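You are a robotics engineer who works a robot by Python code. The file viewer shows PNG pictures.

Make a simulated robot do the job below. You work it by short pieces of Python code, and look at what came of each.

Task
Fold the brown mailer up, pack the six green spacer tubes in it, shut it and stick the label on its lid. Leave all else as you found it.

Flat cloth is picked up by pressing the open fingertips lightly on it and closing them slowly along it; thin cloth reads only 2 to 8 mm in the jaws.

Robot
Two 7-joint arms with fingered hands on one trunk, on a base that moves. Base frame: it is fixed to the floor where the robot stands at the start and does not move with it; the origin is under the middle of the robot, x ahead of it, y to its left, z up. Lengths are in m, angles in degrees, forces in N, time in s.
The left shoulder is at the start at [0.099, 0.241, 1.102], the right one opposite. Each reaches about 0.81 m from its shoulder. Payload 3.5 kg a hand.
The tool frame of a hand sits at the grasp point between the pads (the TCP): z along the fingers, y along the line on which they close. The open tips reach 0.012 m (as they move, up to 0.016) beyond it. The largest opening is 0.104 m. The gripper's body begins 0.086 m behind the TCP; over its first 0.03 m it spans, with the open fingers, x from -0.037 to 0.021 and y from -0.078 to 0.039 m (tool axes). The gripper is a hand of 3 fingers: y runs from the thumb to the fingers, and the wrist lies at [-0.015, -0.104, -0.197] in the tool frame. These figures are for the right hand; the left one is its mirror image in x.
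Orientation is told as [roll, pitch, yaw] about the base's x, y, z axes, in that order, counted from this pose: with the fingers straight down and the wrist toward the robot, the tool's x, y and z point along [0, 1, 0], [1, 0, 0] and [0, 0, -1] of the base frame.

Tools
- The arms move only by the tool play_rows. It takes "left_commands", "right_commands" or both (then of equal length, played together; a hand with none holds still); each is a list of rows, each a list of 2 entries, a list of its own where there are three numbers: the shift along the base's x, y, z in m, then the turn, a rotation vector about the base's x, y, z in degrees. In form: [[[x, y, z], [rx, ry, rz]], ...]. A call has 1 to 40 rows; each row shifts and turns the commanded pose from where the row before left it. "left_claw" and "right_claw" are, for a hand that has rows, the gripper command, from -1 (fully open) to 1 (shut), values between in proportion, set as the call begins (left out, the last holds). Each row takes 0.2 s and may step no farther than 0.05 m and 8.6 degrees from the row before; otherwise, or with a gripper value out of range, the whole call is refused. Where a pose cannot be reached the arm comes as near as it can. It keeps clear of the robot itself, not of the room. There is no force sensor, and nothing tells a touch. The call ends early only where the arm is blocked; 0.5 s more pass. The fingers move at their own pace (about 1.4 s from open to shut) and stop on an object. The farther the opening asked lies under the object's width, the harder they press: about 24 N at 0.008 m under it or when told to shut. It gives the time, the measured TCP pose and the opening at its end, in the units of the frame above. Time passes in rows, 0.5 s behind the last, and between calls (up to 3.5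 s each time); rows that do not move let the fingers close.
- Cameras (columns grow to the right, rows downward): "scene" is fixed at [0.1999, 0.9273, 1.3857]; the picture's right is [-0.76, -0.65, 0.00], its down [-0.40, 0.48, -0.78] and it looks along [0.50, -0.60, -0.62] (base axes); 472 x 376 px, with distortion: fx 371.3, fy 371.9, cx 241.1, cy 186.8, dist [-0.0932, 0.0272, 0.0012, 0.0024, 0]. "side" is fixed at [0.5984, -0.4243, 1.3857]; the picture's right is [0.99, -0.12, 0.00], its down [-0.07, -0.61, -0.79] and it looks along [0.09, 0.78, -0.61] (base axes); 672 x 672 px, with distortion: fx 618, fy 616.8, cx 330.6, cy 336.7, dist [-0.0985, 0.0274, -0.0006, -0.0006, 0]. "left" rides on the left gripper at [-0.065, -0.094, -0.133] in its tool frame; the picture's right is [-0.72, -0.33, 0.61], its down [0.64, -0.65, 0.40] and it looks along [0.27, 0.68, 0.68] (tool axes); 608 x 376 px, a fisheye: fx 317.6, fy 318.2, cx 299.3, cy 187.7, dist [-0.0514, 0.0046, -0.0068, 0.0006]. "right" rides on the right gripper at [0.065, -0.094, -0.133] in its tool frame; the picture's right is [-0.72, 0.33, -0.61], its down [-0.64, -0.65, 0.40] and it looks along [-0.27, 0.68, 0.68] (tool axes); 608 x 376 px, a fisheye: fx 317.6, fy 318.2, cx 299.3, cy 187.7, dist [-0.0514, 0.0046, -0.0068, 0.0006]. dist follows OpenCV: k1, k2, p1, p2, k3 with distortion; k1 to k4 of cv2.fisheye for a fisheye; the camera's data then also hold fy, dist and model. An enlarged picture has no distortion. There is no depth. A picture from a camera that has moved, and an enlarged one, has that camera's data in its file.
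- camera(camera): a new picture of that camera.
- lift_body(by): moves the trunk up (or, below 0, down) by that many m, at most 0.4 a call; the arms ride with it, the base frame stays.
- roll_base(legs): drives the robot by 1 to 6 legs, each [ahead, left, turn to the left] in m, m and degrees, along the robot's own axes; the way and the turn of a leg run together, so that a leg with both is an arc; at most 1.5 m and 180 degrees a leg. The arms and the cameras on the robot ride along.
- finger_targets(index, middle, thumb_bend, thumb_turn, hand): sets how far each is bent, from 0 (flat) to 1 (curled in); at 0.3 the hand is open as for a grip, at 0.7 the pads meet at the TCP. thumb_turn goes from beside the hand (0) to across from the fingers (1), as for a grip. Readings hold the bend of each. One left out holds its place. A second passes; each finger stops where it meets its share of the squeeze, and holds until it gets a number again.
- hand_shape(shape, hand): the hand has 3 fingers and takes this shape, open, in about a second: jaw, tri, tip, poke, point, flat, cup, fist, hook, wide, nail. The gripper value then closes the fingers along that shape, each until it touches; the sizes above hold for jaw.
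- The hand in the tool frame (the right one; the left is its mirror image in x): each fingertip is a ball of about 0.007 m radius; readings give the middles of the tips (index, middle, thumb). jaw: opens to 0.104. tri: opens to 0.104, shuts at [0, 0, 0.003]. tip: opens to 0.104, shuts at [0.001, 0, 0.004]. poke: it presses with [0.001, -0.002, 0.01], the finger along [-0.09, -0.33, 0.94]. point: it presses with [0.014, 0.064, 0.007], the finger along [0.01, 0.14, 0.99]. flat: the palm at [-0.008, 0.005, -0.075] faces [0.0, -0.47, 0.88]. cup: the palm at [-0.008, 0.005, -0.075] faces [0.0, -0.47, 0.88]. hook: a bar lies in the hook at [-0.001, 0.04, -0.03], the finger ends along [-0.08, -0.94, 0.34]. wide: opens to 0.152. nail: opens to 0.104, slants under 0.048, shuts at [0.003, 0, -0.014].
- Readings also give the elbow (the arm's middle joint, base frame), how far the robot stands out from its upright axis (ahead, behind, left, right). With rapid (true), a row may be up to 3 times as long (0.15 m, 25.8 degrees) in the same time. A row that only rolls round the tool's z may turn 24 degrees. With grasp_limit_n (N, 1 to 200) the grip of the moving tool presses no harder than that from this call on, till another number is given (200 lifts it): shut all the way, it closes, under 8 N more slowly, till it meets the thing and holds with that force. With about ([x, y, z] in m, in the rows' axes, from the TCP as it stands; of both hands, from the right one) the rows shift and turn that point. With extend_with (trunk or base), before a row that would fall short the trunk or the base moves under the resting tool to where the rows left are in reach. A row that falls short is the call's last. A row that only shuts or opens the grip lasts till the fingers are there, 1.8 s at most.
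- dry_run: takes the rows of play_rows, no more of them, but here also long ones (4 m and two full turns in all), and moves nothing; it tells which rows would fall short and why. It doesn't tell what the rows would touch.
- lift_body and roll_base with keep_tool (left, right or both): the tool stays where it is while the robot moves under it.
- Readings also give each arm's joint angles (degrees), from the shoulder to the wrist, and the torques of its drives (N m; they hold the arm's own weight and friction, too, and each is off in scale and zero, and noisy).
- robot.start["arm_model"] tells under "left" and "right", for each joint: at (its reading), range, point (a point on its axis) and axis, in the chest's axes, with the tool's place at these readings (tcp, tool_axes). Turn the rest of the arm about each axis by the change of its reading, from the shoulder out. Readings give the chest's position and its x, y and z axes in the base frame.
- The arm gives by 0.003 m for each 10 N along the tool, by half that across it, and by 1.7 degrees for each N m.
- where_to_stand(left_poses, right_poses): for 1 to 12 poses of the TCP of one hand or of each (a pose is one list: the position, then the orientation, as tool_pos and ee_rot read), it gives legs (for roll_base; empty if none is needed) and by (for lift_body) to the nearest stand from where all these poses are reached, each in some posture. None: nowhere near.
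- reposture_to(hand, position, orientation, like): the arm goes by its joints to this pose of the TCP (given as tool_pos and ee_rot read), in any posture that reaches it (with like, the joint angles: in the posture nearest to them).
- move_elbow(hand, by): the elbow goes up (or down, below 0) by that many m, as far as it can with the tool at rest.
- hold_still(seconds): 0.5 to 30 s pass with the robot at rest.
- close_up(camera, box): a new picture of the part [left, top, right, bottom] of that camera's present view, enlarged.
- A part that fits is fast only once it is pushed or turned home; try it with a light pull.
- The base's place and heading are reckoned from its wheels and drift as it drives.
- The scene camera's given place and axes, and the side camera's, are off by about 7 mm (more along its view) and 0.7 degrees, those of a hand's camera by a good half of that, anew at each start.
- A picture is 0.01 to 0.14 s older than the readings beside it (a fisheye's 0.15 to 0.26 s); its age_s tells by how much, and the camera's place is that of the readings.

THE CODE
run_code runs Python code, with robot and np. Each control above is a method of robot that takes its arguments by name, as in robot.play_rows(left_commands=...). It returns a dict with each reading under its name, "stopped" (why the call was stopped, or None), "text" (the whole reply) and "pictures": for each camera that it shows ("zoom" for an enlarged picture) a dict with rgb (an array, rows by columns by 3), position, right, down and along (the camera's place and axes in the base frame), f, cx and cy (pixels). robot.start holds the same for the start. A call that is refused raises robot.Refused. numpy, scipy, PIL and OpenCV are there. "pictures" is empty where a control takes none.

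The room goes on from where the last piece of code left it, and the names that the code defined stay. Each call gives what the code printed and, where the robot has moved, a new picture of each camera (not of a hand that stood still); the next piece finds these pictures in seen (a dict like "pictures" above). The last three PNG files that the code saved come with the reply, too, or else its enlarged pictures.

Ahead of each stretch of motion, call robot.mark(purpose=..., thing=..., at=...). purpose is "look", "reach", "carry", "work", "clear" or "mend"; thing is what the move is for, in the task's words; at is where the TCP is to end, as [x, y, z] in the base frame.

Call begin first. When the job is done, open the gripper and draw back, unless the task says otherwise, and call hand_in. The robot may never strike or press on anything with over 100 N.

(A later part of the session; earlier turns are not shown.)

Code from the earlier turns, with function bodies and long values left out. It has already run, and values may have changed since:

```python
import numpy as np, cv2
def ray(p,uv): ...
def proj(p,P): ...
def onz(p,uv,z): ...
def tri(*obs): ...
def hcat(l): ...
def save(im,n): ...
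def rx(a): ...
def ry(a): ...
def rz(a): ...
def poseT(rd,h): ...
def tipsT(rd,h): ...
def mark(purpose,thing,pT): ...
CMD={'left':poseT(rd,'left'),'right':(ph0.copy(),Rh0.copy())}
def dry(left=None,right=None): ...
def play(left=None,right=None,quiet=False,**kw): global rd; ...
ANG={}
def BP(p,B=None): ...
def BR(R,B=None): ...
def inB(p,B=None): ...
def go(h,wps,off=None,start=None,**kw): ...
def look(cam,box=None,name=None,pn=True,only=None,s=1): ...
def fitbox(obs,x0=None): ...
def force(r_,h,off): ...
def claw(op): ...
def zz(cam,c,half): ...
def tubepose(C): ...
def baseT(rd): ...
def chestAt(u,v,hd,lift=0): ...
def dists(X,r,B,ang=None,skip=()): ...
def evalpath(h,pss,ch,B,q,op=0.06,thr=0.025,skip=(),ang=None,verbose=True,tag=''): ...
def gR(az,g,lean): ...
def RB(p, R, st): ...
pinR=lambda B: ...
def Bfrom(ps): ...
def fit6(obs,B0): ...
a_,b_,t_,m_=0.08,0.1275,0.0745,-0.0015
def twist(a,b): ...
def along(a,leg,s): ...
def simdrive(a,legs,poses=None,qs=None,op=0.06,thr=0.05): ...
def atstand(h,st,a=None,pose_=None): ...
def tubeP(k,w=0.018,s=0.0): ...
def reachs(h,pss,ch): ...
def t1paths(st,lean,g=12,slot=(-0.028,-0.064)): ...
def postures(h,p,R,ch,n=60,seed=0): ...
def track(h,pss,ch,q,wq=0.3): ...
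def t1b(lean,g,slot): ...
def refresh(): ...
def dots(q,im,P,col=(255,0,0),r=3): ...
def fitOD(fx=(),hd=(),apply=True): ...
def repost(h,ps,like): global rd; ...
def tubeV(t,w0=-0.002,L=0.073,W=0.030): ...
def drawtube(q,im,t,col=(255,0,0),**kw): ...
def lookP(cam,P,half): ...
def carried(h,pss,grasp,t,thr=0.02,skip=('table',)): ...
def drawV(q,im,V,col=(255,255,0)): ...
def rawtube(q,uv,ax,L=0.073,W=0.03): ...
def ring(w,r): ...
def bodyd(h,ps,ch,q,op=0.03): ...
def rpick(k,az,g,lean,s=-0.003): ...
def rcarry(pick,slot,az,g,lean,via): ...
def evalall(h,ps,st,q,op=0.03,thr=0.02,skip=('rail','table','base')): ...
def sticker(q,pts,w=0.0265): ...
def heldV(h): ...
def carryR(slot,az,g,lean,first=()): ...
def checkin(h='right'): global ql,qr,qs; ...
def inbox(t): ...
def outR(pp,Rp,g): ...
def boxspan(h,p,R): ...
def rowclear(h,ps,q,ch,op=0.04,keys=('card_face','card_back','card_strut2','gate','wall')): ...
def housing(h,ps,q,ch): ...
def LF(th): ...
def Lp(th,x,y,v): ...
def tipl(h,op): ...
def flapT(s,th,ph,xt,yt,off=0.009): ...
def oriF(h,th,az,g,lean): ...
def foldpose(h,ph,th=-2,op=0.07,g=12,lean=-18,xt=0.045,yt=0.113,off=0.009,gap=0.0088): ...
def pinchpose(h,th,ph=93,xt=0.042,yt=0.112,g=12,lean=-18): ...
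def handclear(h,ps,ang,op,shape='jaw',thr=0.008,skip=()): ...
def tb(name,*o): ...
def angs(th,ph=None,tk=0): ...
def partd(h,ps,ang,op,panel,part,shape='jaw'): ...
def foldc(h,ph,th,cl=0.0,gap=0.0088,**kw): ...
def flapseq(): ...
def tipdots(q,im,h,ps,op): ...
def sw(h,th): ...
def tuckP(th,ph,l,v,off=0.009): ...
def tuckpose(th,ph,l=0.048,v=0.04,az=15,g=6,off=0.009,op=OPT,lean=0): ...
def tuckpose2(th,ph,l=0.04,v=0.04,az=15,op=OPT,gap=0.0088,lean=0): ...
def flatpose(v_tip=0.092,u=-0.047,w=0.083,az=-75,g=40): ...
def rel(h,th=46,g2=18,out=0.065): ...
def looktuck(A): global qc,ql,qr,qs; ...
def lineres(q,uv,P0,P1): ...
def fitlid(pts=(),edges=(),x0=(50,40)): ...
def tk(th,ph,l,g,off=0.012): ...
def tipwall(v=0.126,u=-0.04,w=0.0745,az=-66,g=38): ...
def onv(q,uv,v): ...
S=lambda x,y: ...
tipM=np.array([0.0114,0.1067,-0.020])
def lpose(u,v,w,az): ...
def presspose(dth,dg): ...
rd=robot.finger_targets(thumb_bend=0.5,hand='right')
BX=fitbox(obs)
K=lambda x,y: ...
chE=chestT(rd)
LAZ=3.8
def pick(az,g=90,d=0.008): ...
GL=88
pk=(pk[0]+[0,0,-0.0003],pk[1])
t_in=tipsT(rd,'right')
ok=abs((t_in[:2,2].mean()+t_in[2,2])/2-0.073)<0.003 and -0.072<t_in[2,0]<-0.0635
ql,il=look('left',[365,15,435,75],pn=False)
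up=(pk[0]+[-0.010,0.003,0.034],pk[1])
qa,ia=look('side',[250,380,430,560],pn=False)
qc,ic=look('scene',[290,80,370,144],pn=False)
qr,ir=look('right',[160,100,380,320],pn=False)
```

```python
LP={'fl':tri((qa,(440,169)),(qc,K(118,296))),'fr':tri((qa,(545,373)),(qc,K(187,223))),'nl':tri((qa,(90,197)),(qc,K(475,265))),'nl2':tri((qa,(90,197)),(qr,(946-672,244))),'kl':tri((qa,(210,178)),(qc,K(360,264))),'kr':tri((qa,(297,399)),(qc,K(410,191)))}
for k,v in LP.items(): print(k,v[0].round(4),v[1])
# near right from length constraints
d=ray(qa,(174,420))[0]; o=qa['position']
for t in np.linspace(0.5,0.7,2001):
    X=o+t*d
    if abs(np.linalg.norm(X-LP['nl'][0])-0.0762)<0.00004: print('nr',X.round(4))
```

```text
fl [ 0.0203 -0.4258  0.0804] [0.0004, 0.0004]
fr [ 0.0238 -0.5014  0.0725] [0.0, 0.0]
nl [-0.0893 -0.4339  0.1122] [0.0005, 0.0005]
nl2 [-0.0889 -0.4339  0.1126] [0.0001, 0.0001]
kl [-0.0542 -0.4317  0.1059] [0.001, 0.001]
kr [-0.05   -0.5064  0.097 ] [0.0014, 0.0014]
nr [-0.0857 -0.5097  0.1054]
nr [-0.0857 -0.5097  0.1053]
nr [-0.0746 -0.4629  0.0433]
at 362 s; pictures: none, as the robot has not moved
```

```python
BAZ=np.degrees(np.arctan2(BX[1,0],BX[0,0]))
Rh=rz(BAZ)@rx(-5.0)@rz(-LAZ)@pk[1]
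hov=(BP([-0.047,0,0.150]),Rh)
psC=go('right',[(up[0]+[0.004,0.035,0.042],pk[1]),(np.array([-0.064,-0.30,0.158]),Rh),hov])
def lp2(u,v,w,az=-70,g=10,lean=0): R=gR(az,g,lean); return BP(np.array([u,v,w])-R@tipM),BR(R)
n=len(psC)
wl=[lpose(-0.045,0.134,0.098,-61),lp2(0.0,0.115,0.122,-66,22),lp2(0.04,0.075,0.118)]
psL=go('left',wl,n=n); print(n,len(psL))
qq=rd['right_joint angles']
for i,s in enumerate(psC):
    qq,w_,e=evalpath('right',[s],chE,BX,qq,op=0.0,thr=0.03,tag=str(i),skip=('label',)); print('   ',bodyd('right',s,chE,qq)[2:4])
tI=np.array([-0.0111,0.0921,-0.0214]); tT=np.array([-0.0407,0.0558,-0.0468])
for p,R in psL+[lp2(0.047,-0.005,0.08)]: print(inB(p+R@tipM).round(3),inB(p+R@tI).round(3),inB(p+R@tT).round(3),'cam',inB(p+R@[-0.065,-0.094,-0.133]).round(3))
d=dry(left=psL,right=psC)
low=(BP([-0.049,0,0.096]),rz(BAZ)@ry(4)@rx(-5.0)@rz(-LAZ)@pk[1])
d=dry(left=psL+[lp2(0.047,-0.005,0.08)]+[lp2(-0.02,-0.005,0.078)],right=psC+[low,(low[0]+[-0.05,0,0],low[1])])
```

```text
9 9
0 q [33.0, 44.0, -95.0, 84.0, -95.0, -99.0, 141.0] e 0.0 wr [-0.279 -0.487  0.03 ] el [-0.36 -0.64  0.25] reach 0.47 {}
    (np.float64(0.14542775840752878), 'fore')
1 q [35.0, 44.0, -95.0, 90.0, -95.0, -97.0, 135.0] e 0.0 wr [-0.276 -0.46   0.051] el [-0.36 -0.64  0.25] reach 0.451 {}
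    (np.float64(0.1287006107965677), 'fore')
2 q [35.0, 40.0, -94.0, 91.0, -96.0, -95.0, 129.0] e 0.0 wr [-0.272 -0.428  0.057] el [-0.35 -0.63  0.24] reach 0.449 {}
    (np.float64(0.114348026725306), 'fore')
3 q [36.0, 35.0, -94.0, 90.0, -96.0, -93.0, 124.0] e 0.0 wr [-0.267 -0.391  0.06 ] el [-0.34 -0.6   0.23] reach 0.452 {}
    (np.float64(0.10254409862443917), 'fore')
4 q [36.0, 29.0, -93.0, 87.0, -96.0, -91.0, 120.0] e 0.0 wr [-0.263 -0.352  0.062] el [-0.33 -0.57  0.22] reach 0.459 {}
    (np.float64(0.09299334459504943), 'fore')
5 q [36.0, 23.0, -93.0, 84.0, -96.0, -90.0, 117.0] e 0.0 wr [-0.261 -0.314  0.062] el [-0.33 -0.54  0.21] reach 0.471 {}
    (np.float64(0.08399441963276216), 'fore')
6 q [36.0, 16.0, -92.0, 78.0, -96.0, -89.0, 115.0] e 0.0 wr [-0.259 -0.275  0.06 ] el [-0.32 -0.51  0.2 ] reach 0.486 {}
    (np.float64(0.07434470136833854), 'fore')
7 q [36.0, 9.0, -92.0, 71.0, -96.0, -89.0, 115.0] e 0.0 wr [-0.258 -0.236  0.057] el [-0.32 -0.47  0.19] reach 0.505 {}
    (np.float64(0.06264897139484597), 'fore')
8 q [35.0, 5.0, -91.0, 66.0, -96.0, -89.0, 116.0] e 0.0 wr [-0.258 -0.214  0.054] el [-0.33 -0.45  0.19] reach 0.517 {}
    (np.float64(0.05539937965798211), 'fore')
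[-0.046  0.131  0.085] [-0.071  0.132  0.078] [-0.118  0.156  0.075] cam [-0.221  0.295  0.051]
[-0.044  0.133  0.102] [-0.07   0.133  0.095] [-0.117  0.158  0.093] cam [-0.22   0.297  0.074]
[-0.035  0.128  0.111] [-0.061  0.13   0.104] [-0.108  0.155  0.106] cam [-0.209  0.298  0.099]
[-0.022  0.123  0.117] [-0.048  0.126  0.112] [-0.094  0.152  0.117] cam [-0.192  0.297  0.121]
[-0.008  0.118  0.121] [-0.034  0.121  0.116] [-0.079  0.149  0.124] cam [-0.173  0.295  0.141]
[0.005 0.112 0.122] [-0.021  0.116  0.119] [-0.065  0.143  0.13 ] cam [-0.155  0.29   0.159]
[0.018 0.1   0.122] [-0.008  0.105  0.119] [-0.051  0.133  0.133] cam [-0.137  0.279  0.174]
[0.032 0.084 0.12 ] [0.006 0.09  0.118] [-0.036  0.118  0.135] cam [-0.117  0.263  0.188]
[0.04  0.075 0.118] [0.014 0.081 0.117] [-0.028  0.109  0.136] cam [-0.106  0.253  0.194]
[ 0.047 -0.005  0.08 ] [0.021 0.001 0.079] [-0.021  0.029  0.098] cam [-0.099  0.173  0.156]
DRY: every row is in reach
left fingertips at the last pose, as now bent (base frame): [[0.605, 0.375, 0.923], [0.629, 0.38, 0.917], [0.556, 0.393, 0.937]]
right fingertips at the last pose, as now bent (base frame): [[0.57, 0.292, 0.958], [0.575, 0.275, 0.958], [0.57, 0.285, 0.947]]
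DRY: every row is in reach
left fingertips at the last pose, as now bent (base frame): [[0.57, 0.282, 0.883], [0.593, 0.286, 0.877], [0.521, 0.299, 0.897]]
right fingertips at the last pose, as now bent (base frame): [[0.52, 0.281, 0.904], [0.524, 0.264, 0.904], [0.518, 0.274, 0.893]]
at 362 s; pictures: scene, side
```

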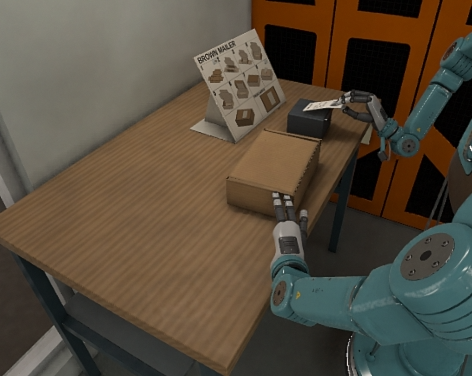

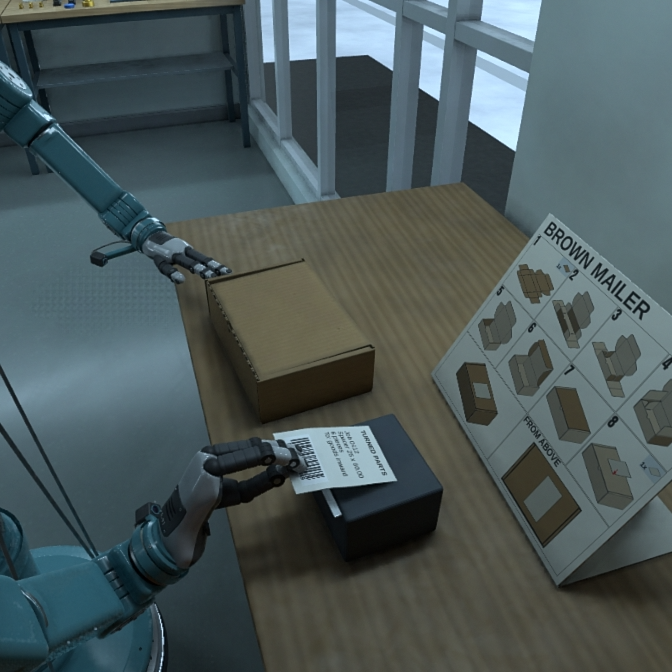

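```python
wl=[lpose(-0.045,0.134,0.098,-61),lp2(0.0,0.118,0.122,-70,22),lp2(0.042,0.078,0.116,-80)]
psL=go('left',wl,n=n)
d=dry(left=psL+[lp2(0.047,-0.005,0.08,-82),lp2(-0.02,-0.005,0.078,-82)])
if 'every row is in reach' in d['text'] and len(psL)==len(psC):
    mark('carry','label',hov[0])
    play(left=psL,right=psC)
    qa,ia=look('side',[170,200,390,420],pn=False); qc,ic=look('scene',[225,105,345,225],pn=False)
    save(hcat([ia,cv2.resize(ic,None,fx=1.6,fy=1.6,interpolation=cv2.INTER_CUBIC)]),'a.png')
```

```text
DRY: every row is in reach
left fingertips at the last pose, as now bent (base frame): [[0.569, 0.287, 0.882], [0.593, 0.287, 0.877], [0.525, 0.314, 0.897]]
left T [-0.0119  0.0053  0.0779] err [ 2.1 -0.4  0.1] rot [-0.1  0.3 -0. ] w 0.0958 q [91, 38, -129, 67, -8, 40, 78]
   tips [[0.0002, -0.0848, 0.1194], [0.0232, -0.0898, 0.1155], [-0.0392, -0.0502, 0.1339]] bend [0.0, 0.0, 0.7, 0.0] tq [13.75, -0.07, 4.53, -0.86, 0.45, 0.15, 0.06]
right T [-0.0563 -0.1764  0.1505] err [ 3.4 -1.7  0.5] rot [ 0.2  0.1 -0.1] w 0.0 q [36, 5, -92, 66, -94, -90, 116]
   tips [[-0.0525, -0.1689, 0.1559], [-0.0513, -0.1866, 0.1552], [-0.0546, -0.1762, 0.1441]] bend [0.7, 0.71, 0.7, 1.0] tq [7.09, -3.68, 2.74, 3.6, -0.66, -0.42, -0.04]
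at 365 s; pictures: scene, right, left, side, a.png
```

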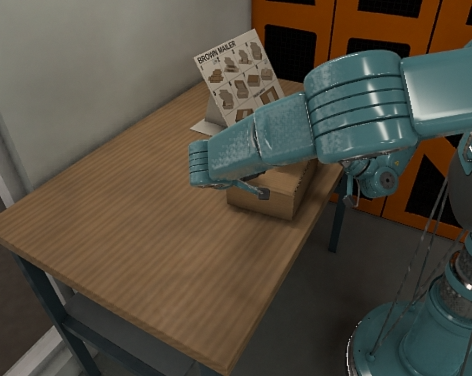

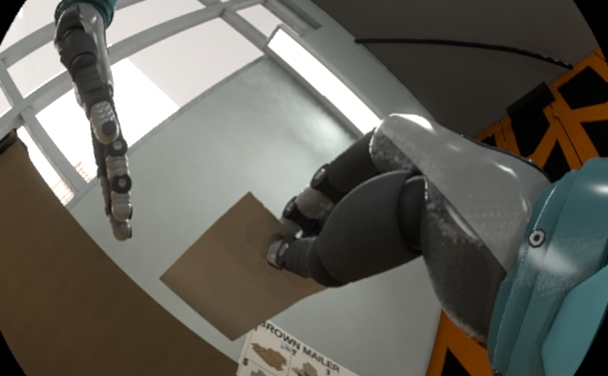

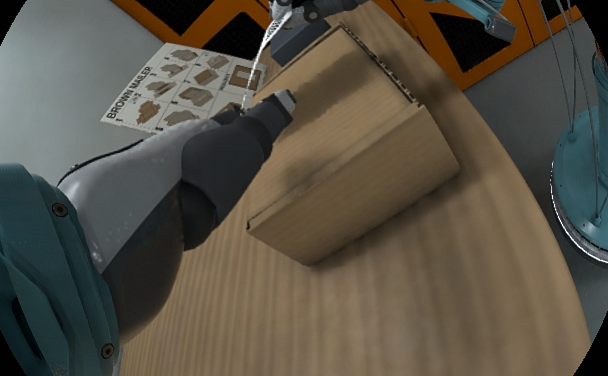

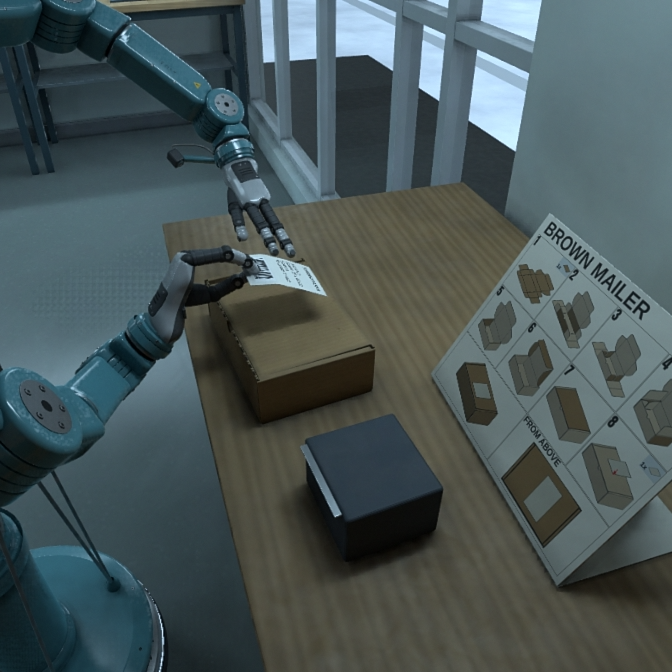

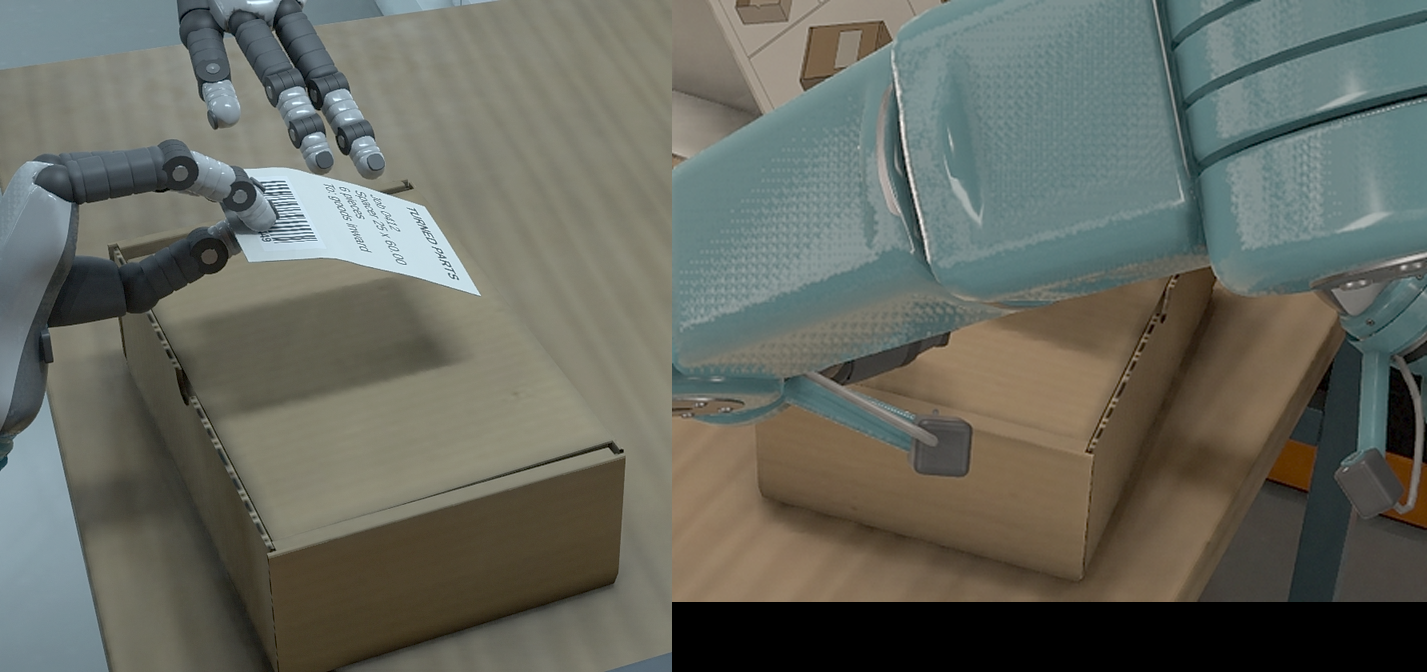

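```python
qr,ir=look('right',[140,160,350,370],pn=False)
qs,is_=look('side',[180,230,400,450],pn=False)
save(hcat([ir,is_]),'a.png')
```

```text
at 365 s; pictures: a.png
```

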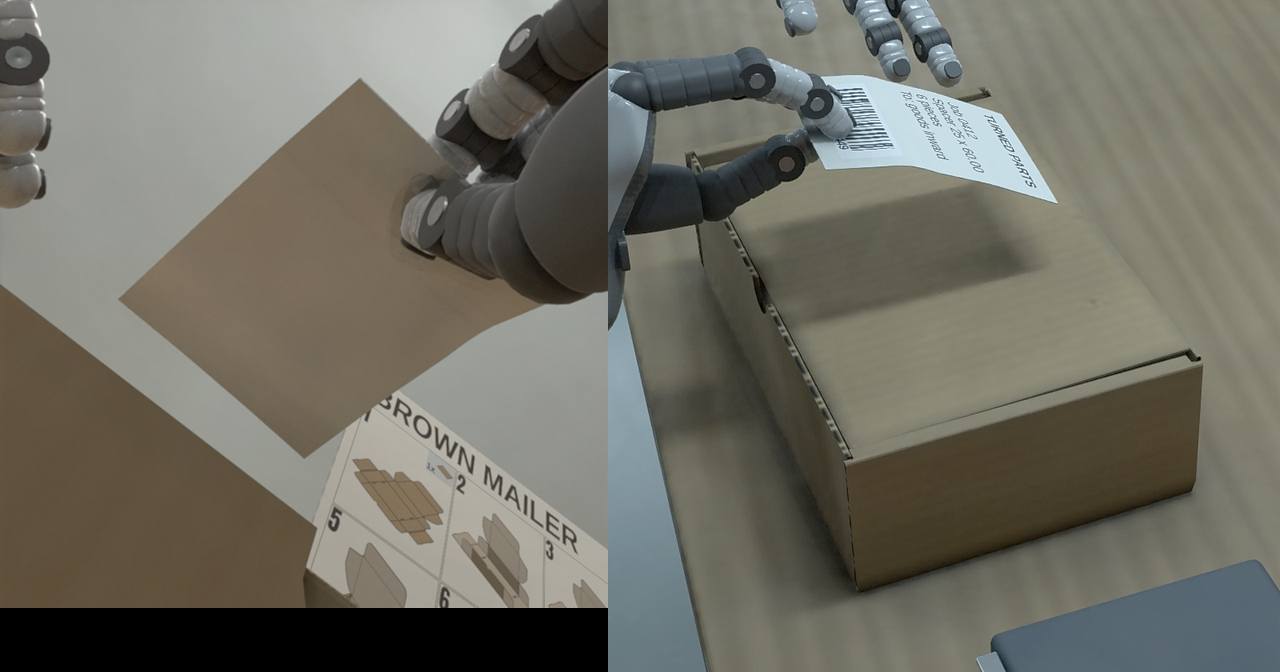

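```python
Z=lambda x,y:(x-608,y); K2=lambda x,y:((x-672)/1.6,y/1.6)
obs=[(qs,Z(859,591),(-a_,-b_,m_)),(qs,Z(845,464),(-a_,-b_,t_)),(qs,Z(1203,364),(a_,-b_,t_)),(qs,Z(1194,491),(a_,-b_,m_)),(qc,K2(1082,579),(-a_,b_,m_)),(qc,K2(1091,456),(-a_,b_,t_)),(qc,K2(762,494),(a_,b_,m_))]
BX=fitbox(obs); BAZ=np.degrees(np.arctan2(BX[1,0],BX[0,0]))
for k,o in {'fl':[(qs,Z(1000,113)),(qr,(118,299))],'fr':[(qs,Z(1057,203)),(qr,(305,458))],'kr':[(qs,Z(912,166)),(qr,(487,329))]}.items():
    X,e=tri(*o); print(k,inB(X).round(4),e)
print('tcp',inB(poseT(rd,'right')[0]).round(4),[inB(t).round(4) for t in tipsT(rd,'right')])
print('left',[inB(t).round(4) for t in tipsT(rd,'left')])
for uv in[Z(826,169)]: print('nr',[inB(onz(qs,uv,z)[0]).round(4) for z in(0.149,0.151,0.153)])
# lid height at the front corner
print([onv(qs,Z(850,452),-0.115).round(4)])
```

```text
box [-0.0128 -0.1751  5.6936] rms mm 1.23
fl [0.0544 0.0382 0.1132] [0.0001, 0.0001]
fr [ 0.0513 -0.037   0.1098] [0.0007, 0.0007]
kr [-0.0157 -0.0362  0.1467] [0.001, 0.001]
tcp [-0.0434  0.0031  0.1505] [array([-0.0388,  0.0102,  0.1559]), array([-0.0394, -0.0076,  0.1552]), array([-0.0416,  0.0031,  0.1441])]
left [array([0.022 , 0.0886, 0.1194]), array([0.0444, 0.0813, 0.1155]), array([-0.0138,  0.1269,  0.1339])]
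nr [array([-0.0511, -0.0291,  0.149 ]), array([-0.0519, -0.0321,  0.151 ]), array([-0.0527, -0.0351,  0.153 ])]
[array([-0.075 , -0.115 ,  0.0685])]
at 365 s; pictures: none, as the robot has not moved
```

```python
pr,Rr=poseT(rd,'right')
for uv,v in[((787,164),-0.006),((722,198),0.003),((750,180),0.003),((680,200),0.003)]:
    X=BP(onv(qs,Z(*uv),v)); print(uv,(Rr.T@(X-pr)).round(4))
def rpose(u,w,dg,v=0.0008):
    R=rz(BAZ)@ry(dg)@rx(-7.0)@rz(-LAZ+1.2)@pk[1]; return BP([u,v,w]),R
for dg in(8,12,16):
    s=rpose(-0.045,0.097,dg); print(dg,handclear('right',s,ANG,0.0,thr=0.02),handclear('right',s,ANG,0.006,thr=0.02),bodyd('right',s,chE,rd['right_joint angles'])[2])
print((Rr.T@BX[:3,:3]).round(3)); print((rpose(0,0,0)[1].T@BX[:3,:3]).round(3))
```

```text
(787, 164) [-0.0086 -0.0114 -0.0179]
(722, 198) [ 0.0011 -0.0273 -0.0455]
(750, 180) [ 0.0009 -0.021  -0.0326]
(680, 200) [ 0.0005 -0.0242 -0.0637]
8 {'F': (3, 'thumb'), 'lid': (6, 'thumb'), 'tuck': (6, 'thumb')} {'F': (2, 'thumb'), 'lid': (4, 'thumb'), 'tuck': (4, 'thumb')} 0.05236794452168829
12 {'F': (6, 'thumb'), 'lid': (8, 'thumb'), 'tuck': (8, 'thumb')} {'F': (5, 'thumb'), 'lid': (6, 'thumb'), 'tuck': (6, 'thumb')} 0.053546577393930775
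16 {'F': (9, 'thumb'), 'lid': (9, 'thumb'), 'tuck': (10, 'thumb')} {'F': (7, 'thumb'), 'lid': (6, 'thumb'), 'tuck': (8, 'thumb')} 0.05460071013710498
[[ 0.02   0.996 -0.083]
 [ 0.038  0.082  0.996]
 [ 0.999 -0.023 -0.036]]
[[-0.021  0.992 -0.122]
 [ 0.035  0.123  0.992]
 [ 0.999  0.017 -0.037]]
at 365 s; pictures: none, as the robot has not moved
```

```python
w1=rpose(-0.034,0.124,6,0.001); w2=rpose(-0.0435,0.0995,14,0.001)
psR=go('right',[w1,w2],n=5); psR+= [psR[-1]]*1
psL=go('left',[lp2(0.044,0.05,0.112,-81),lp2(0.0455,-0.002,0.094,-82)],n=5); psL=[CMD['left']]+psL
print(len(psR),len(psL))
mark('carry','label',w2[0])
play(left=psL,right=psR)
print('tcp',inB(poseT(rd,'right')[0]).round(4),[inB(t).round(4) for t in tipsT(rd,'right')],force(rd,'right',np.zeros(3))[0])
print('left',[inB(t).round(4) for t in tipsT(rd,'left')])
qs,is_=look('side',[200,230,350,380],pn=False); ql,il=look('left',[170,20,370,220],pn=False)
save(hcat([is_,il]),'a.png')
```

```text
6 6
left T [-0.0029 -0.0777  0.0568] err [-0.5 -1.1  1. ] rot [0.1 0.4 0. ] w 0.0958 q [88, 27, -127, 63, -8, 34, 82]
   tips [[0.0079, -0.1681, 0.0981], [0.0307, -0.1735, 0.0941], [-0.031, -0.1329, 0.1127]] bend [0.0, 0.0, 0.7, 0.0] tq [14.37, 0.96, 4.69, -0.74, 0.38, 0.1, 0.01]
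right T [-0.0552 -0.1803  0.102 ] err [ 1.  -1.8  2.5] rot [-0.1 -0.1 -0.1] w 0.0 q [34, 9, -91, 73, -86, -80, 113]
   tips [[-0.0506, -0.1723, 0.1059], [-0.0487, -0.19, 0.1059], [-0.055, -0.1804, 0.0954]] bend [0.7, 0.71, 0.7, 1.0] tq [6.77, -4.19, 2.79, 3.46, -0.78, -0.44, 0.0]
tcp [-0.0427 -0.0009  0.102 ] [array([-0.0373,  0.0065,  0.1059]), array([-0.0371, -0.0113,  0.1059]), array([-0.0425, -0.0011,  0.0954])] [2.5 0.7 0.4]
left [array([0.0213, 0.0049, 0.0981]), array([ 0.0435, -0.0027,  0.0941]), array([-0.0139,  0.0438,  0.1127])]
at 367 s; pictures: scene, right, left, side, a.png
```

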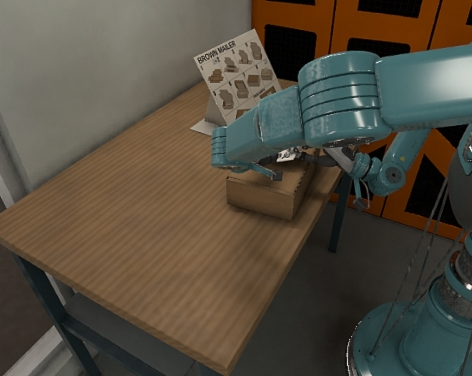

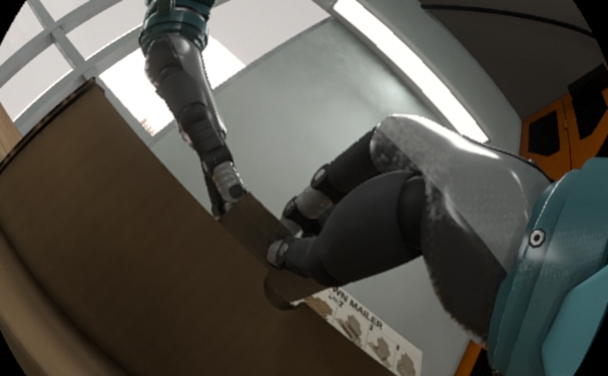

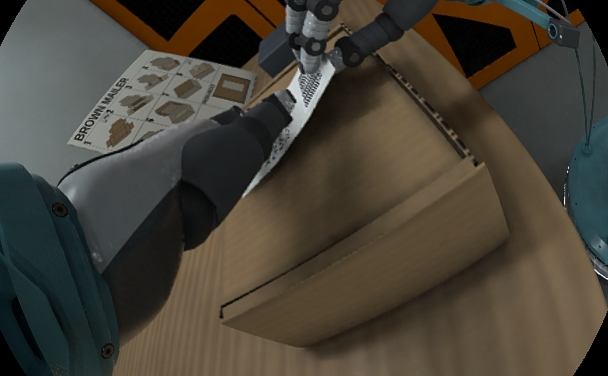

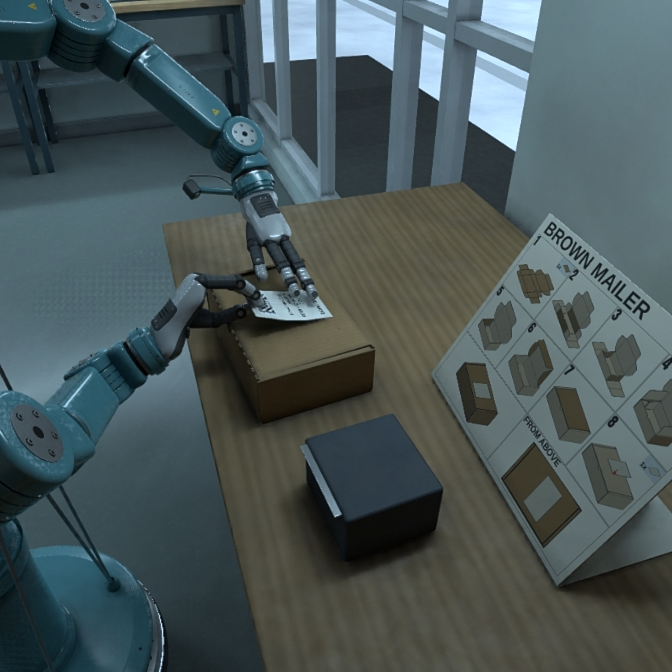

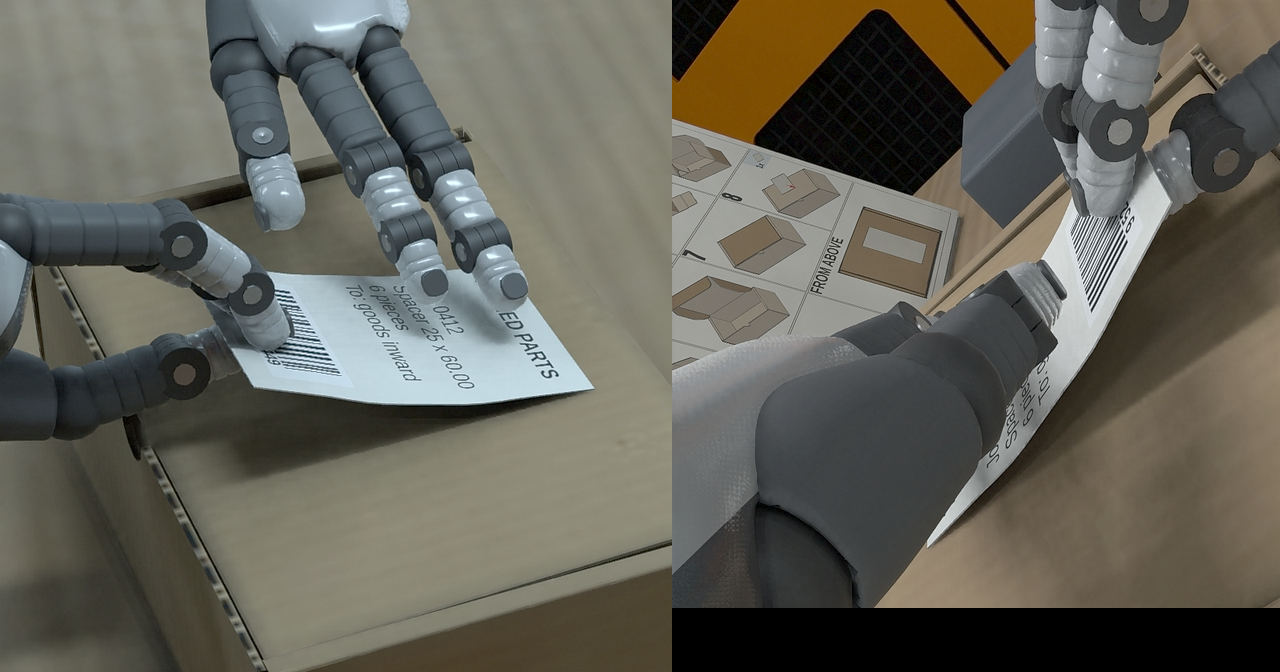

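```python
print('fr',inB(onz(qs,(594,388),0.0752)[0]).round(4),'fl',inB(onz(ql,(927-672,547),0.0752)[0]).round(4))
print('kink2 r',[inB(onz(qs,(478,403),z)[0]).round(4) for z in(0.075,0.078)])
print('nr',[inB(onz(qs,(253,387),z)[0]).round(4) for z in(0.103,0.105,0.107)])
print('far edge pt',inB(onz(qs,(528,298),0.0752)[0]).round(4))
```

```text
fr [ 0.0586 -0.0405  0.0752] fl [0.0584 0.0382 0.0752]
kink2 r [array([ 0.0225, -0.0332,  0.075 ]), array([ 0.021, -0.037,  0.078])]
nr [array([-0.0492, -0.0349,  0.103 ]), array([-0.0499, -0.0376,  0.105 ]), array([-0.0506, -0.0402,  0.107 ])]
far edge pt [0.0591 0.0137 0.0752]
at 367 s; pictures: none, as the robot has not moved
```

```python
def lp3(u,w,v=-0.003): return lp2(u,v,w,-82,12,0)
pin=lp3(0.0485,0.0715)
mark('work','label',pin[0])
w3=rpose(-0.044,0.098,14,0.001)
play(left=go('left',[pin],n=3)+[pin],right=go('right',[w3],n=3)+[w3])
print('left',[inB(t).round(4) for t in tipsT(rd,'left')],force(rd,'left',tipM)[0])
qs,is_=look('side',[200,230,350,380],pn=False)
out=go('right',[rpose(-0.075,0.100,15,0.001),rpose(-0.125,0.112,20,-0.02),rpose(-0.15,0.135,28,-0.10)],n=6)
qq=rd['right_joint angles']
for i,s in enumerate(out):
    qq,w_,e=evalpath('right',[s],chE,BX,qq,op=0.012,thr=0.03,tag=str(i),skip=('label',)); print('   ',bodyd('right',s,chE,qq)[2:4])
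d=dry(right=out)
save(is_,'a.png')
```

```text
left T [ 0.002  -0.0808  0.0332] err [ 1.1 -2.1  3.4] rot [-0.7 -0.2 -0.3] w 0.0 q [81, 26, -122, 55, -6, 38, 76]
   tips [[0.0106, -0.1705, 0.0802], [0.0356, -0.177, 0.079], [-0.0274, -0.1331, 0.0911]] bend [0.0, 0.0, 0.7, 0.0] tq [12.63, 0.21, 2.59, -1.36, 0.07, -0.2, 0.15]
right T [-0.0558 -0.1786  0.0994] err [ 0.9 -0.1  1.4] rot [-0.1 -0.1 -0.2] w 0.0 q [34, 9, -91, 72, -86, -80, 113]
   tips [[-0.0512, -0.1707, 0.1033], [-0.0492, -0.1884, 0.1033], [-0.0553, -0.1777, 0.0928]] bend [0.7, 0.71, 0.7, 1.0] tq [6.62, -3.92, 2.5, 4.07, -1.05, -0.4, 0.02]
left [array([0.0238, 0.0023, 0.0802]), array([ 0.048 , -0.0067,  0.079 ]), array([-0.0103,  0.0432,  0.0911])] [ 1.6 -0.7 -3.1]
0 q [32.0, 10.0, -92.0, 76.0, -87.0, -81.0, 111.0] e 0.0 wr [-0.289 -0.232  0.058] el [-0.34 -0.48  0.19] reach 0.493 {'F': (5, 'thumb', 0), 'lid': (5, 'thumb', 0), 'tuck': (6, 'thumb', 0)}
    (np.float64(0.04500619995294966), 'fore')
1 q [29.0, 14.0, -92.0, 85.0, -86.0, -82.0, 105.0] e 0.0 wr [-0.325 -0.241  0.072] el [-0.35 -0.5   0.18] reach 0.465 {'F': (17, 'thumb', 0), 'lid': (22, 'thumb', 0), 'tuck': (22, 'thumb', 0)}
    (np.float64(0.02536851355746706), 'fore')
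2 q [27.0, 19.0, -93.0, 96.0, -85.0, -82.0, 99.0] e 0.0 wr [-0.352 -0.26   0.092] el [-0.37 -0.53  0.18] reach 0.431 {}
    (np.float64(0.006354597177441475), 'fore')
3 q [26.0, 25.0, -92.0, 105.0, -83.0, -82.0, 96.0] e 0.0 wr [-0.362 -0.286  0.113] el [-0.37 -0.56  0.19] reach 0.399 {}
    (np.float64(-0.002689346522597995), 'fore')
4 q [26.0, 33.0, -91.0, 114.0, -80.0, -81.0, 94.0] e 0.0 wr [-0.369 -0.32   0.134] el [-0.38 -0.59  0.2 ] reach 0.365 {}
    (np.float64(-0.007933399505165695), 'fore')
5 q [25.0, 37.0, -91.0, 118.0, -78.0, -80.0, 94.0] e 0.0 wr [-0.369 -0.342  0.146] el [-0.38 -0.61  0.21] reach 0.347 {}
    (np.float64(-0.006590892975910104), 'fore')
DRY: every row is in reach
right fingertips at the last pose, as now bent (base frame): [[0.504, 0.161, 0.941], [0.51, 0.145, 0.941], [0.5, 0.153, 0.931]]
at 368 s; pictures: scene, left, side, a.png
```

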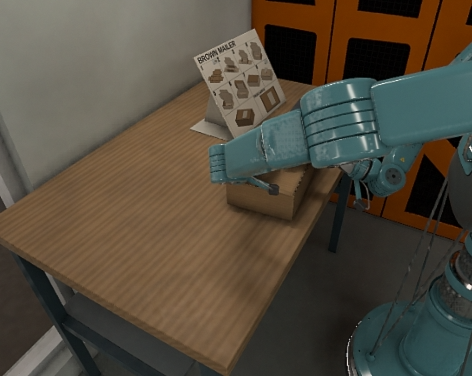

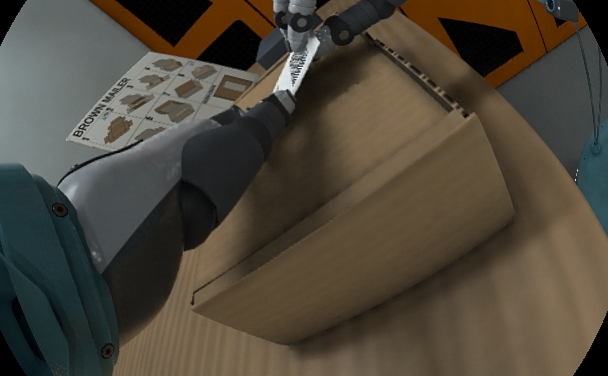

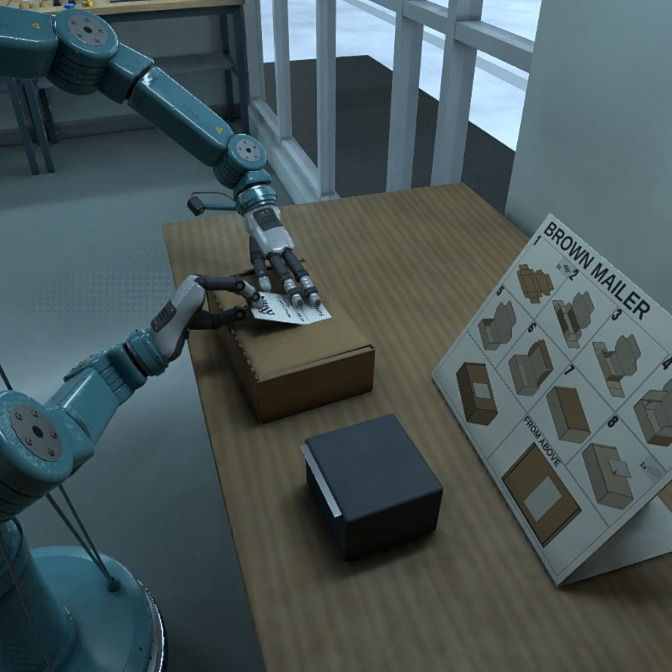

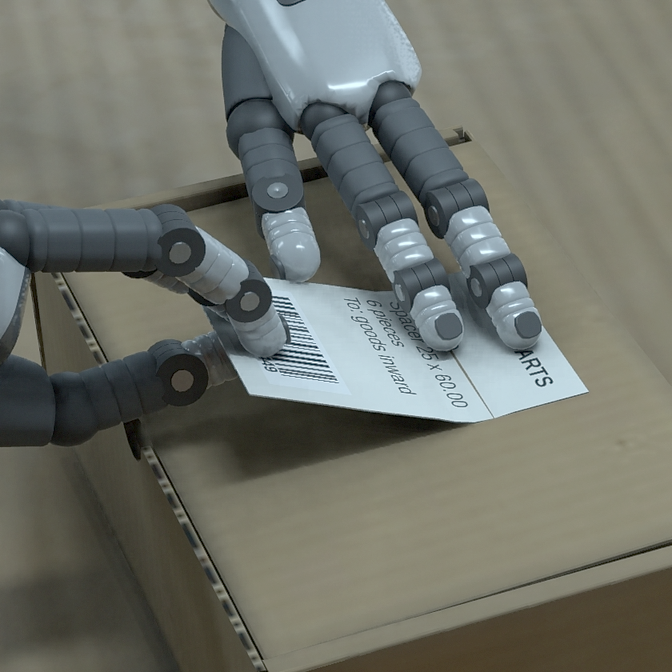

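```python
def rp2(u,v,w,dg,daz): p,R=rpose(u,w,dg,v); return p,rz(daz)@R
out=go('right',[rp2(-0.072,0.0,0.100,15,0)],n=2)
out+=go('right',[rp2(-0.090,-0.025,0.113,18,5),rp2(-0.105,-0.10,0.15,24,10),rp2(-0.12,-0.19,0.19,30,12)],start=out[-1],n=6)
qq=rd['right_joint angles']
for i,s in enumerate(out):
    qq,w_,e=evalpath('right',[s],chE,BX,qq,op=0.012,thr=0.03,tag=str(i),skip=('label',)); print('   ',bodyd('right',s,chE,qq)[2:4])
d=dry(right=out)
```

```text
0 q [33.0, 10.0, -92.0, 75.0, -86.0, -81.0, 111.0] e 0.0 wr [-0.284 -0.233  0.058] el [-0.34 -0.48  0.19] reach 0.495 {'F': (5, 'thumb', 0), 'lid': (5, 'thumb', 0), 'tuck': (7, 'thumb', 0)}
    (np.float64(0.04836948892274068), 'fore')
1 q [32.0, 11.0, -92.0, 78.0, -87.0, -81.0, 109.0] e 0.0 wr [-0.298 -0.235  0.061] el [-0.34 -0.48  0.18] reach 0.486 {'F': (6, 'thumb', 0), 'lid': (6, 'thumb', 0), 'tuck': (6, 'thumb', 0)}
    (np.float64(0.03951555479229138), 'fore')
2 q [32.0, 18.0, -92.0, 89.0, -86.0, -78.0, 107.0] e 0.0 wr [-0.309 -0.267  0.078] el [-0.34 -0.52  0.19] reach 0.455 {'F': (15, 'thumb', 0), 'lid': (19, 'thumb', 0), 'tuck': (19, 'thumb', 0)}
    (np.float64(0.040519592036914576), 'fore')
3 q [33.0, 29.0, -92.0, 102.0, -83.0, -74.0, 105.0] e 0.0 wr [-0.313 -0.316  0.108] el [-0.34 -0.57  0.21] reach 0.409 {}
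    (np.float64(0.045458240732812016), 'fore')
4 q [35.0, 40.0, -92.0, 113.0, -79.0, -70.0, 105.0] e 0.0 wr [-0.312 -0.364  0.139] el [-0.35 -0.62  0.24] reach 0.368 {}
    (np.float64(0.05069037378452278), 'fore')
5 q [36.0, 50.0, -92.0, 121.0, -76.0, -66.0, 106.0] e 0.0 wr [-0.314 -0.408  0.167] el [-0.36 -0.66  0.27] reach 0.335 {}
    (np.float64(0.05775337828955156), 'fore')
6 q [38.0, 60.0, -91.0, 128.0, -74.0, -62.0, 109.0] e 0.0 wr [-0.314 -0.45   0.194] el [-0.37 -0.7   0.31] reach 0.308 {}
    (np.float64(0.07696306940692739), 'fore')
7 q [39.0, 65.0, -91.0, 130.0, -73.0, -60.0, 112.0] e 0.0 wr [-0.314 -0.473  0.209] el [-0.38 -0.72  0.33] reach 0.296 {}
    (np.float64(0.08872433614975399), 'cam')
DRY: every row is in reach
right fingertips at the last pose, as now bent (base frame): [[0.558, 0.085, 0.995], [0.567, 0.07, 0.995], [0.555, 0.076, 0.986]]
at 368 s; pictures: scene, side
```

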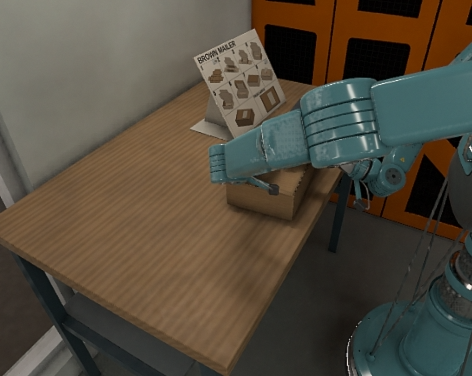

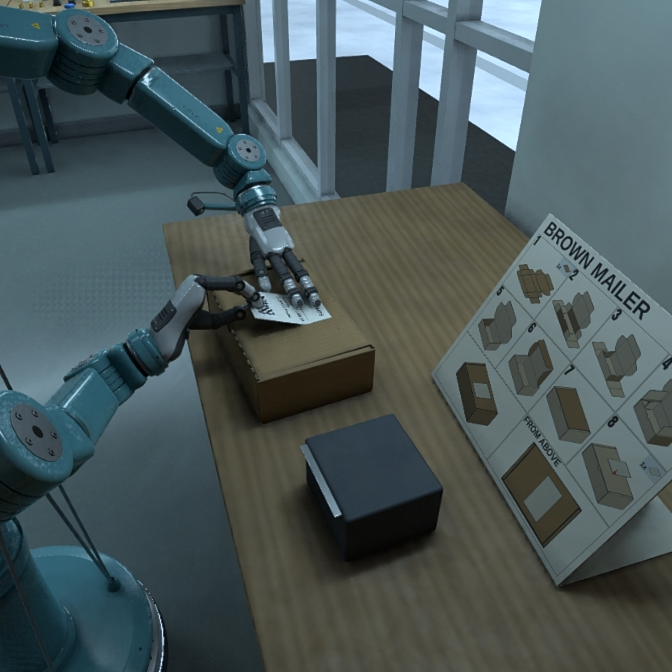

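```python
pin2=lp3(0.0475,0.0645,-0.002)
mark('clear','label',out[1][0])
play(left=go('left',[pin2],n=1)*4,right=[CMD['right']]*2+out[:2],right_claw=claw(0.012))
print('left',[inB(t).round(4) for t in tipsT(rd,'left')],force(rd,'left',tipM)[0])
print([inB(t).round(4) for t in tipsT(rd,'right')])
qs,is_=look('side',[200,230,350,380],pn=False); ql,il=look('left',[220,0,400,180],pn=False)
save(hcat([is_,il]),'a.png')
```

```text
left T [ 0.0016 -0.0829  0.0292] err [ 1.8 -5.2  6.4] rot [-2.  -0.9 -0.6] w 0.096 q [79, 26, -121, 54, -6, 39, 74]
   tips [[0.0101, -0.1698, 0.0777], [0.0352, -0.1773, 0.0769], [-0.0276, -0.1348, 0.0885]] bend [0.0, 0.0, 0.32, 0.0] tq [9.47, 3.72, -0.71, -2.2, -1.11, -1.21, 0.15]
right T [-0.0831 -0.183   0.1011] err [ 1.4 -0.7  1.1] rot [ 0.3 -0.2 -0.3] w 0.0138 q [33, 11, -93, 78, -86, -83, 110]
   tips [[-0.0768, -0.1746, 0.1117], [-0.0744, -0.1925, 0.1131], [-0.0839, -0.1856, 0.0873]] bend [0.66, 0.66, 0.65, 1.0] tq [5.87, -3.71, 2.6, 4.28, -0.85, -0.29, -0.03]
left [array([0.0234, 0.003 , 0.0777]), array([ 0.0476, -0.0069,  0.0769]), array([-0.0107,  0.0416,  0.0885])] [ 2.5  3.1 -9.8]
[array([-0.0636,  0.0069,  0.1117]), array([-0.0629, -0.0112,  0.1131]), array([-0.0718, -0.0034,  0.0873])]
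at 370 s; pictures: scene, right, side, a.png
```

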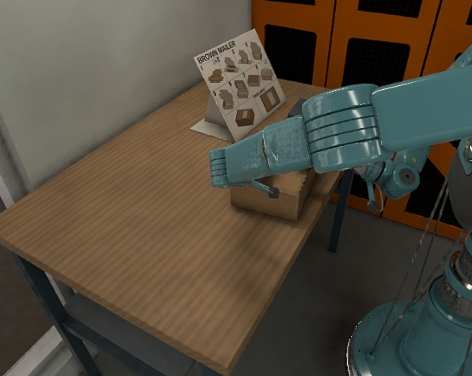

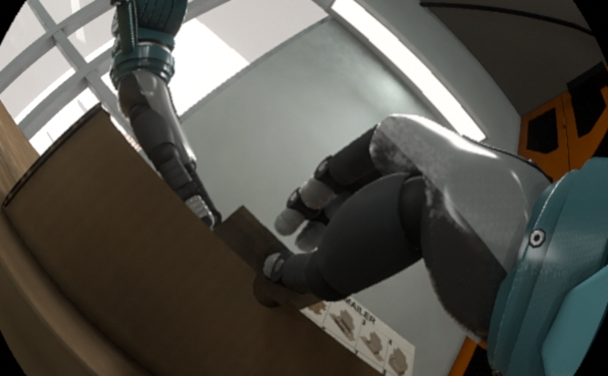

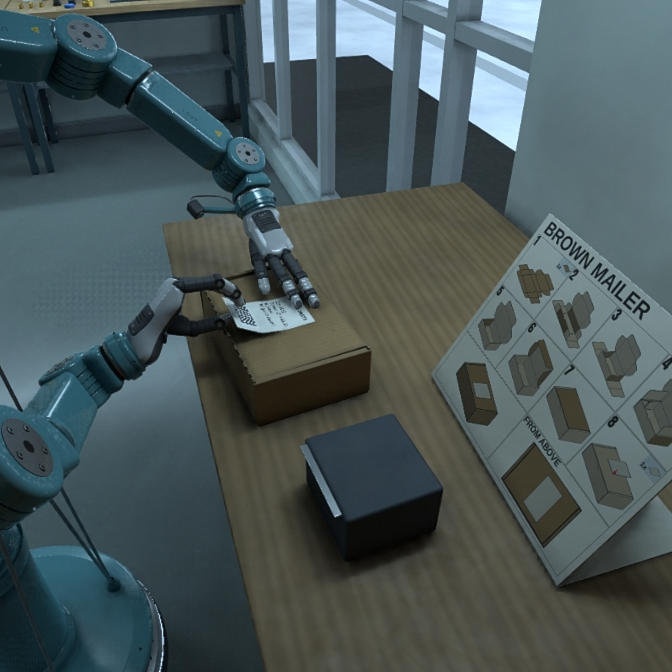

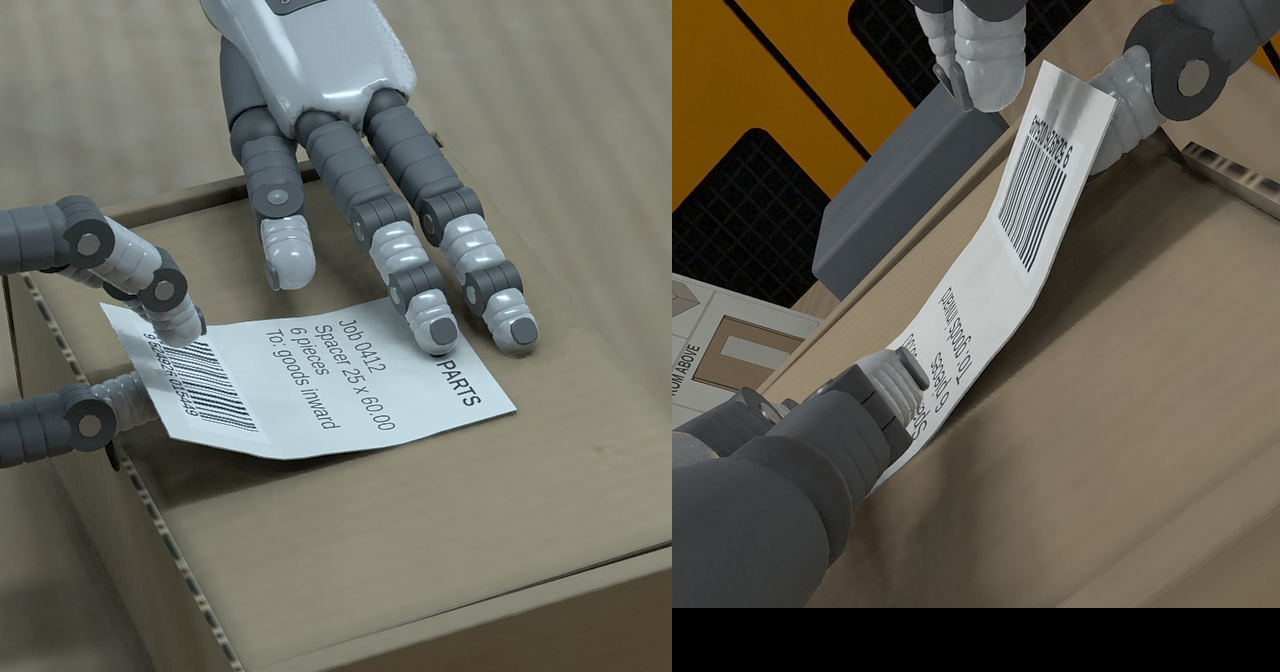

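```python
print(force(rd,'right',np.zeros(3)))
L_=lambda x,y:(x-672,y)
qr,ir=look('right',[200,170,350,320],pn=False)
qs2,is2=look('side',[180,230,400,450],pn=False); qc,ic=look('scene',[215,150,325,238],pn=False)
save(hcat([ir,is2]),'a.png'); save(cv2.resize(ic,None,fx=1.6,fy=1.6,interpolation=cv2.INTER_CUBIC),'b.png')
pr,Rr=poseT(rd,'right')
for k,o in {'nl':[(qs,(100,303)),(ql,L_(1117,99))],'nr':[(qs,(170,437)),(ql,L_(1044,61))],'kl':[(qs,(203,325)),(ql,L_(1030,309))],'kr':[(qs,(275,459)),(ql,L_(989,215))]}.items():
    X,e=tri(*o); print(k,inB(X).round(4),e,'tool',(Rr.T@(X-pr)).round(4))
print(rd['right_fingertips'])
print('fr',inB(onz(qs,(517,411),0.074)[0]).round(4))
```

```text
(array([1.9, 0.9, 0.3]), array([ 0.49, -0.99,  0.63,  0.62,  0.02,  0.13, -0.07]))
nl [-0.0748  0.0374  0.0951] [0.0012, 0.0012] tool [ 0.0388 -0.0024 -0.0016]
nr [-0.0749 -0.0378  0.0948] [0.0013, 0.0013] tool [-0.0358 -0.0115 -0.0027]
kl [-0.0421  0.0381  0.0778] [0.0017, 0.0017] tool [ 0.0398 -0.0093  0.0347]
kr [-0.0435 -0.038   0.0777] [0.0018, 0.0018] tool [-0.0356 -0.0187  0.0324]
[[0.0062, 0.013, 0.0038], [-0.0119, 0.0125, 0.0038], [-0.001, -0.0137, 0.003]]
fr [ 0.0325 -0.0406  0.074 ]
at 370 s; pictures: a.png, b.png
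```

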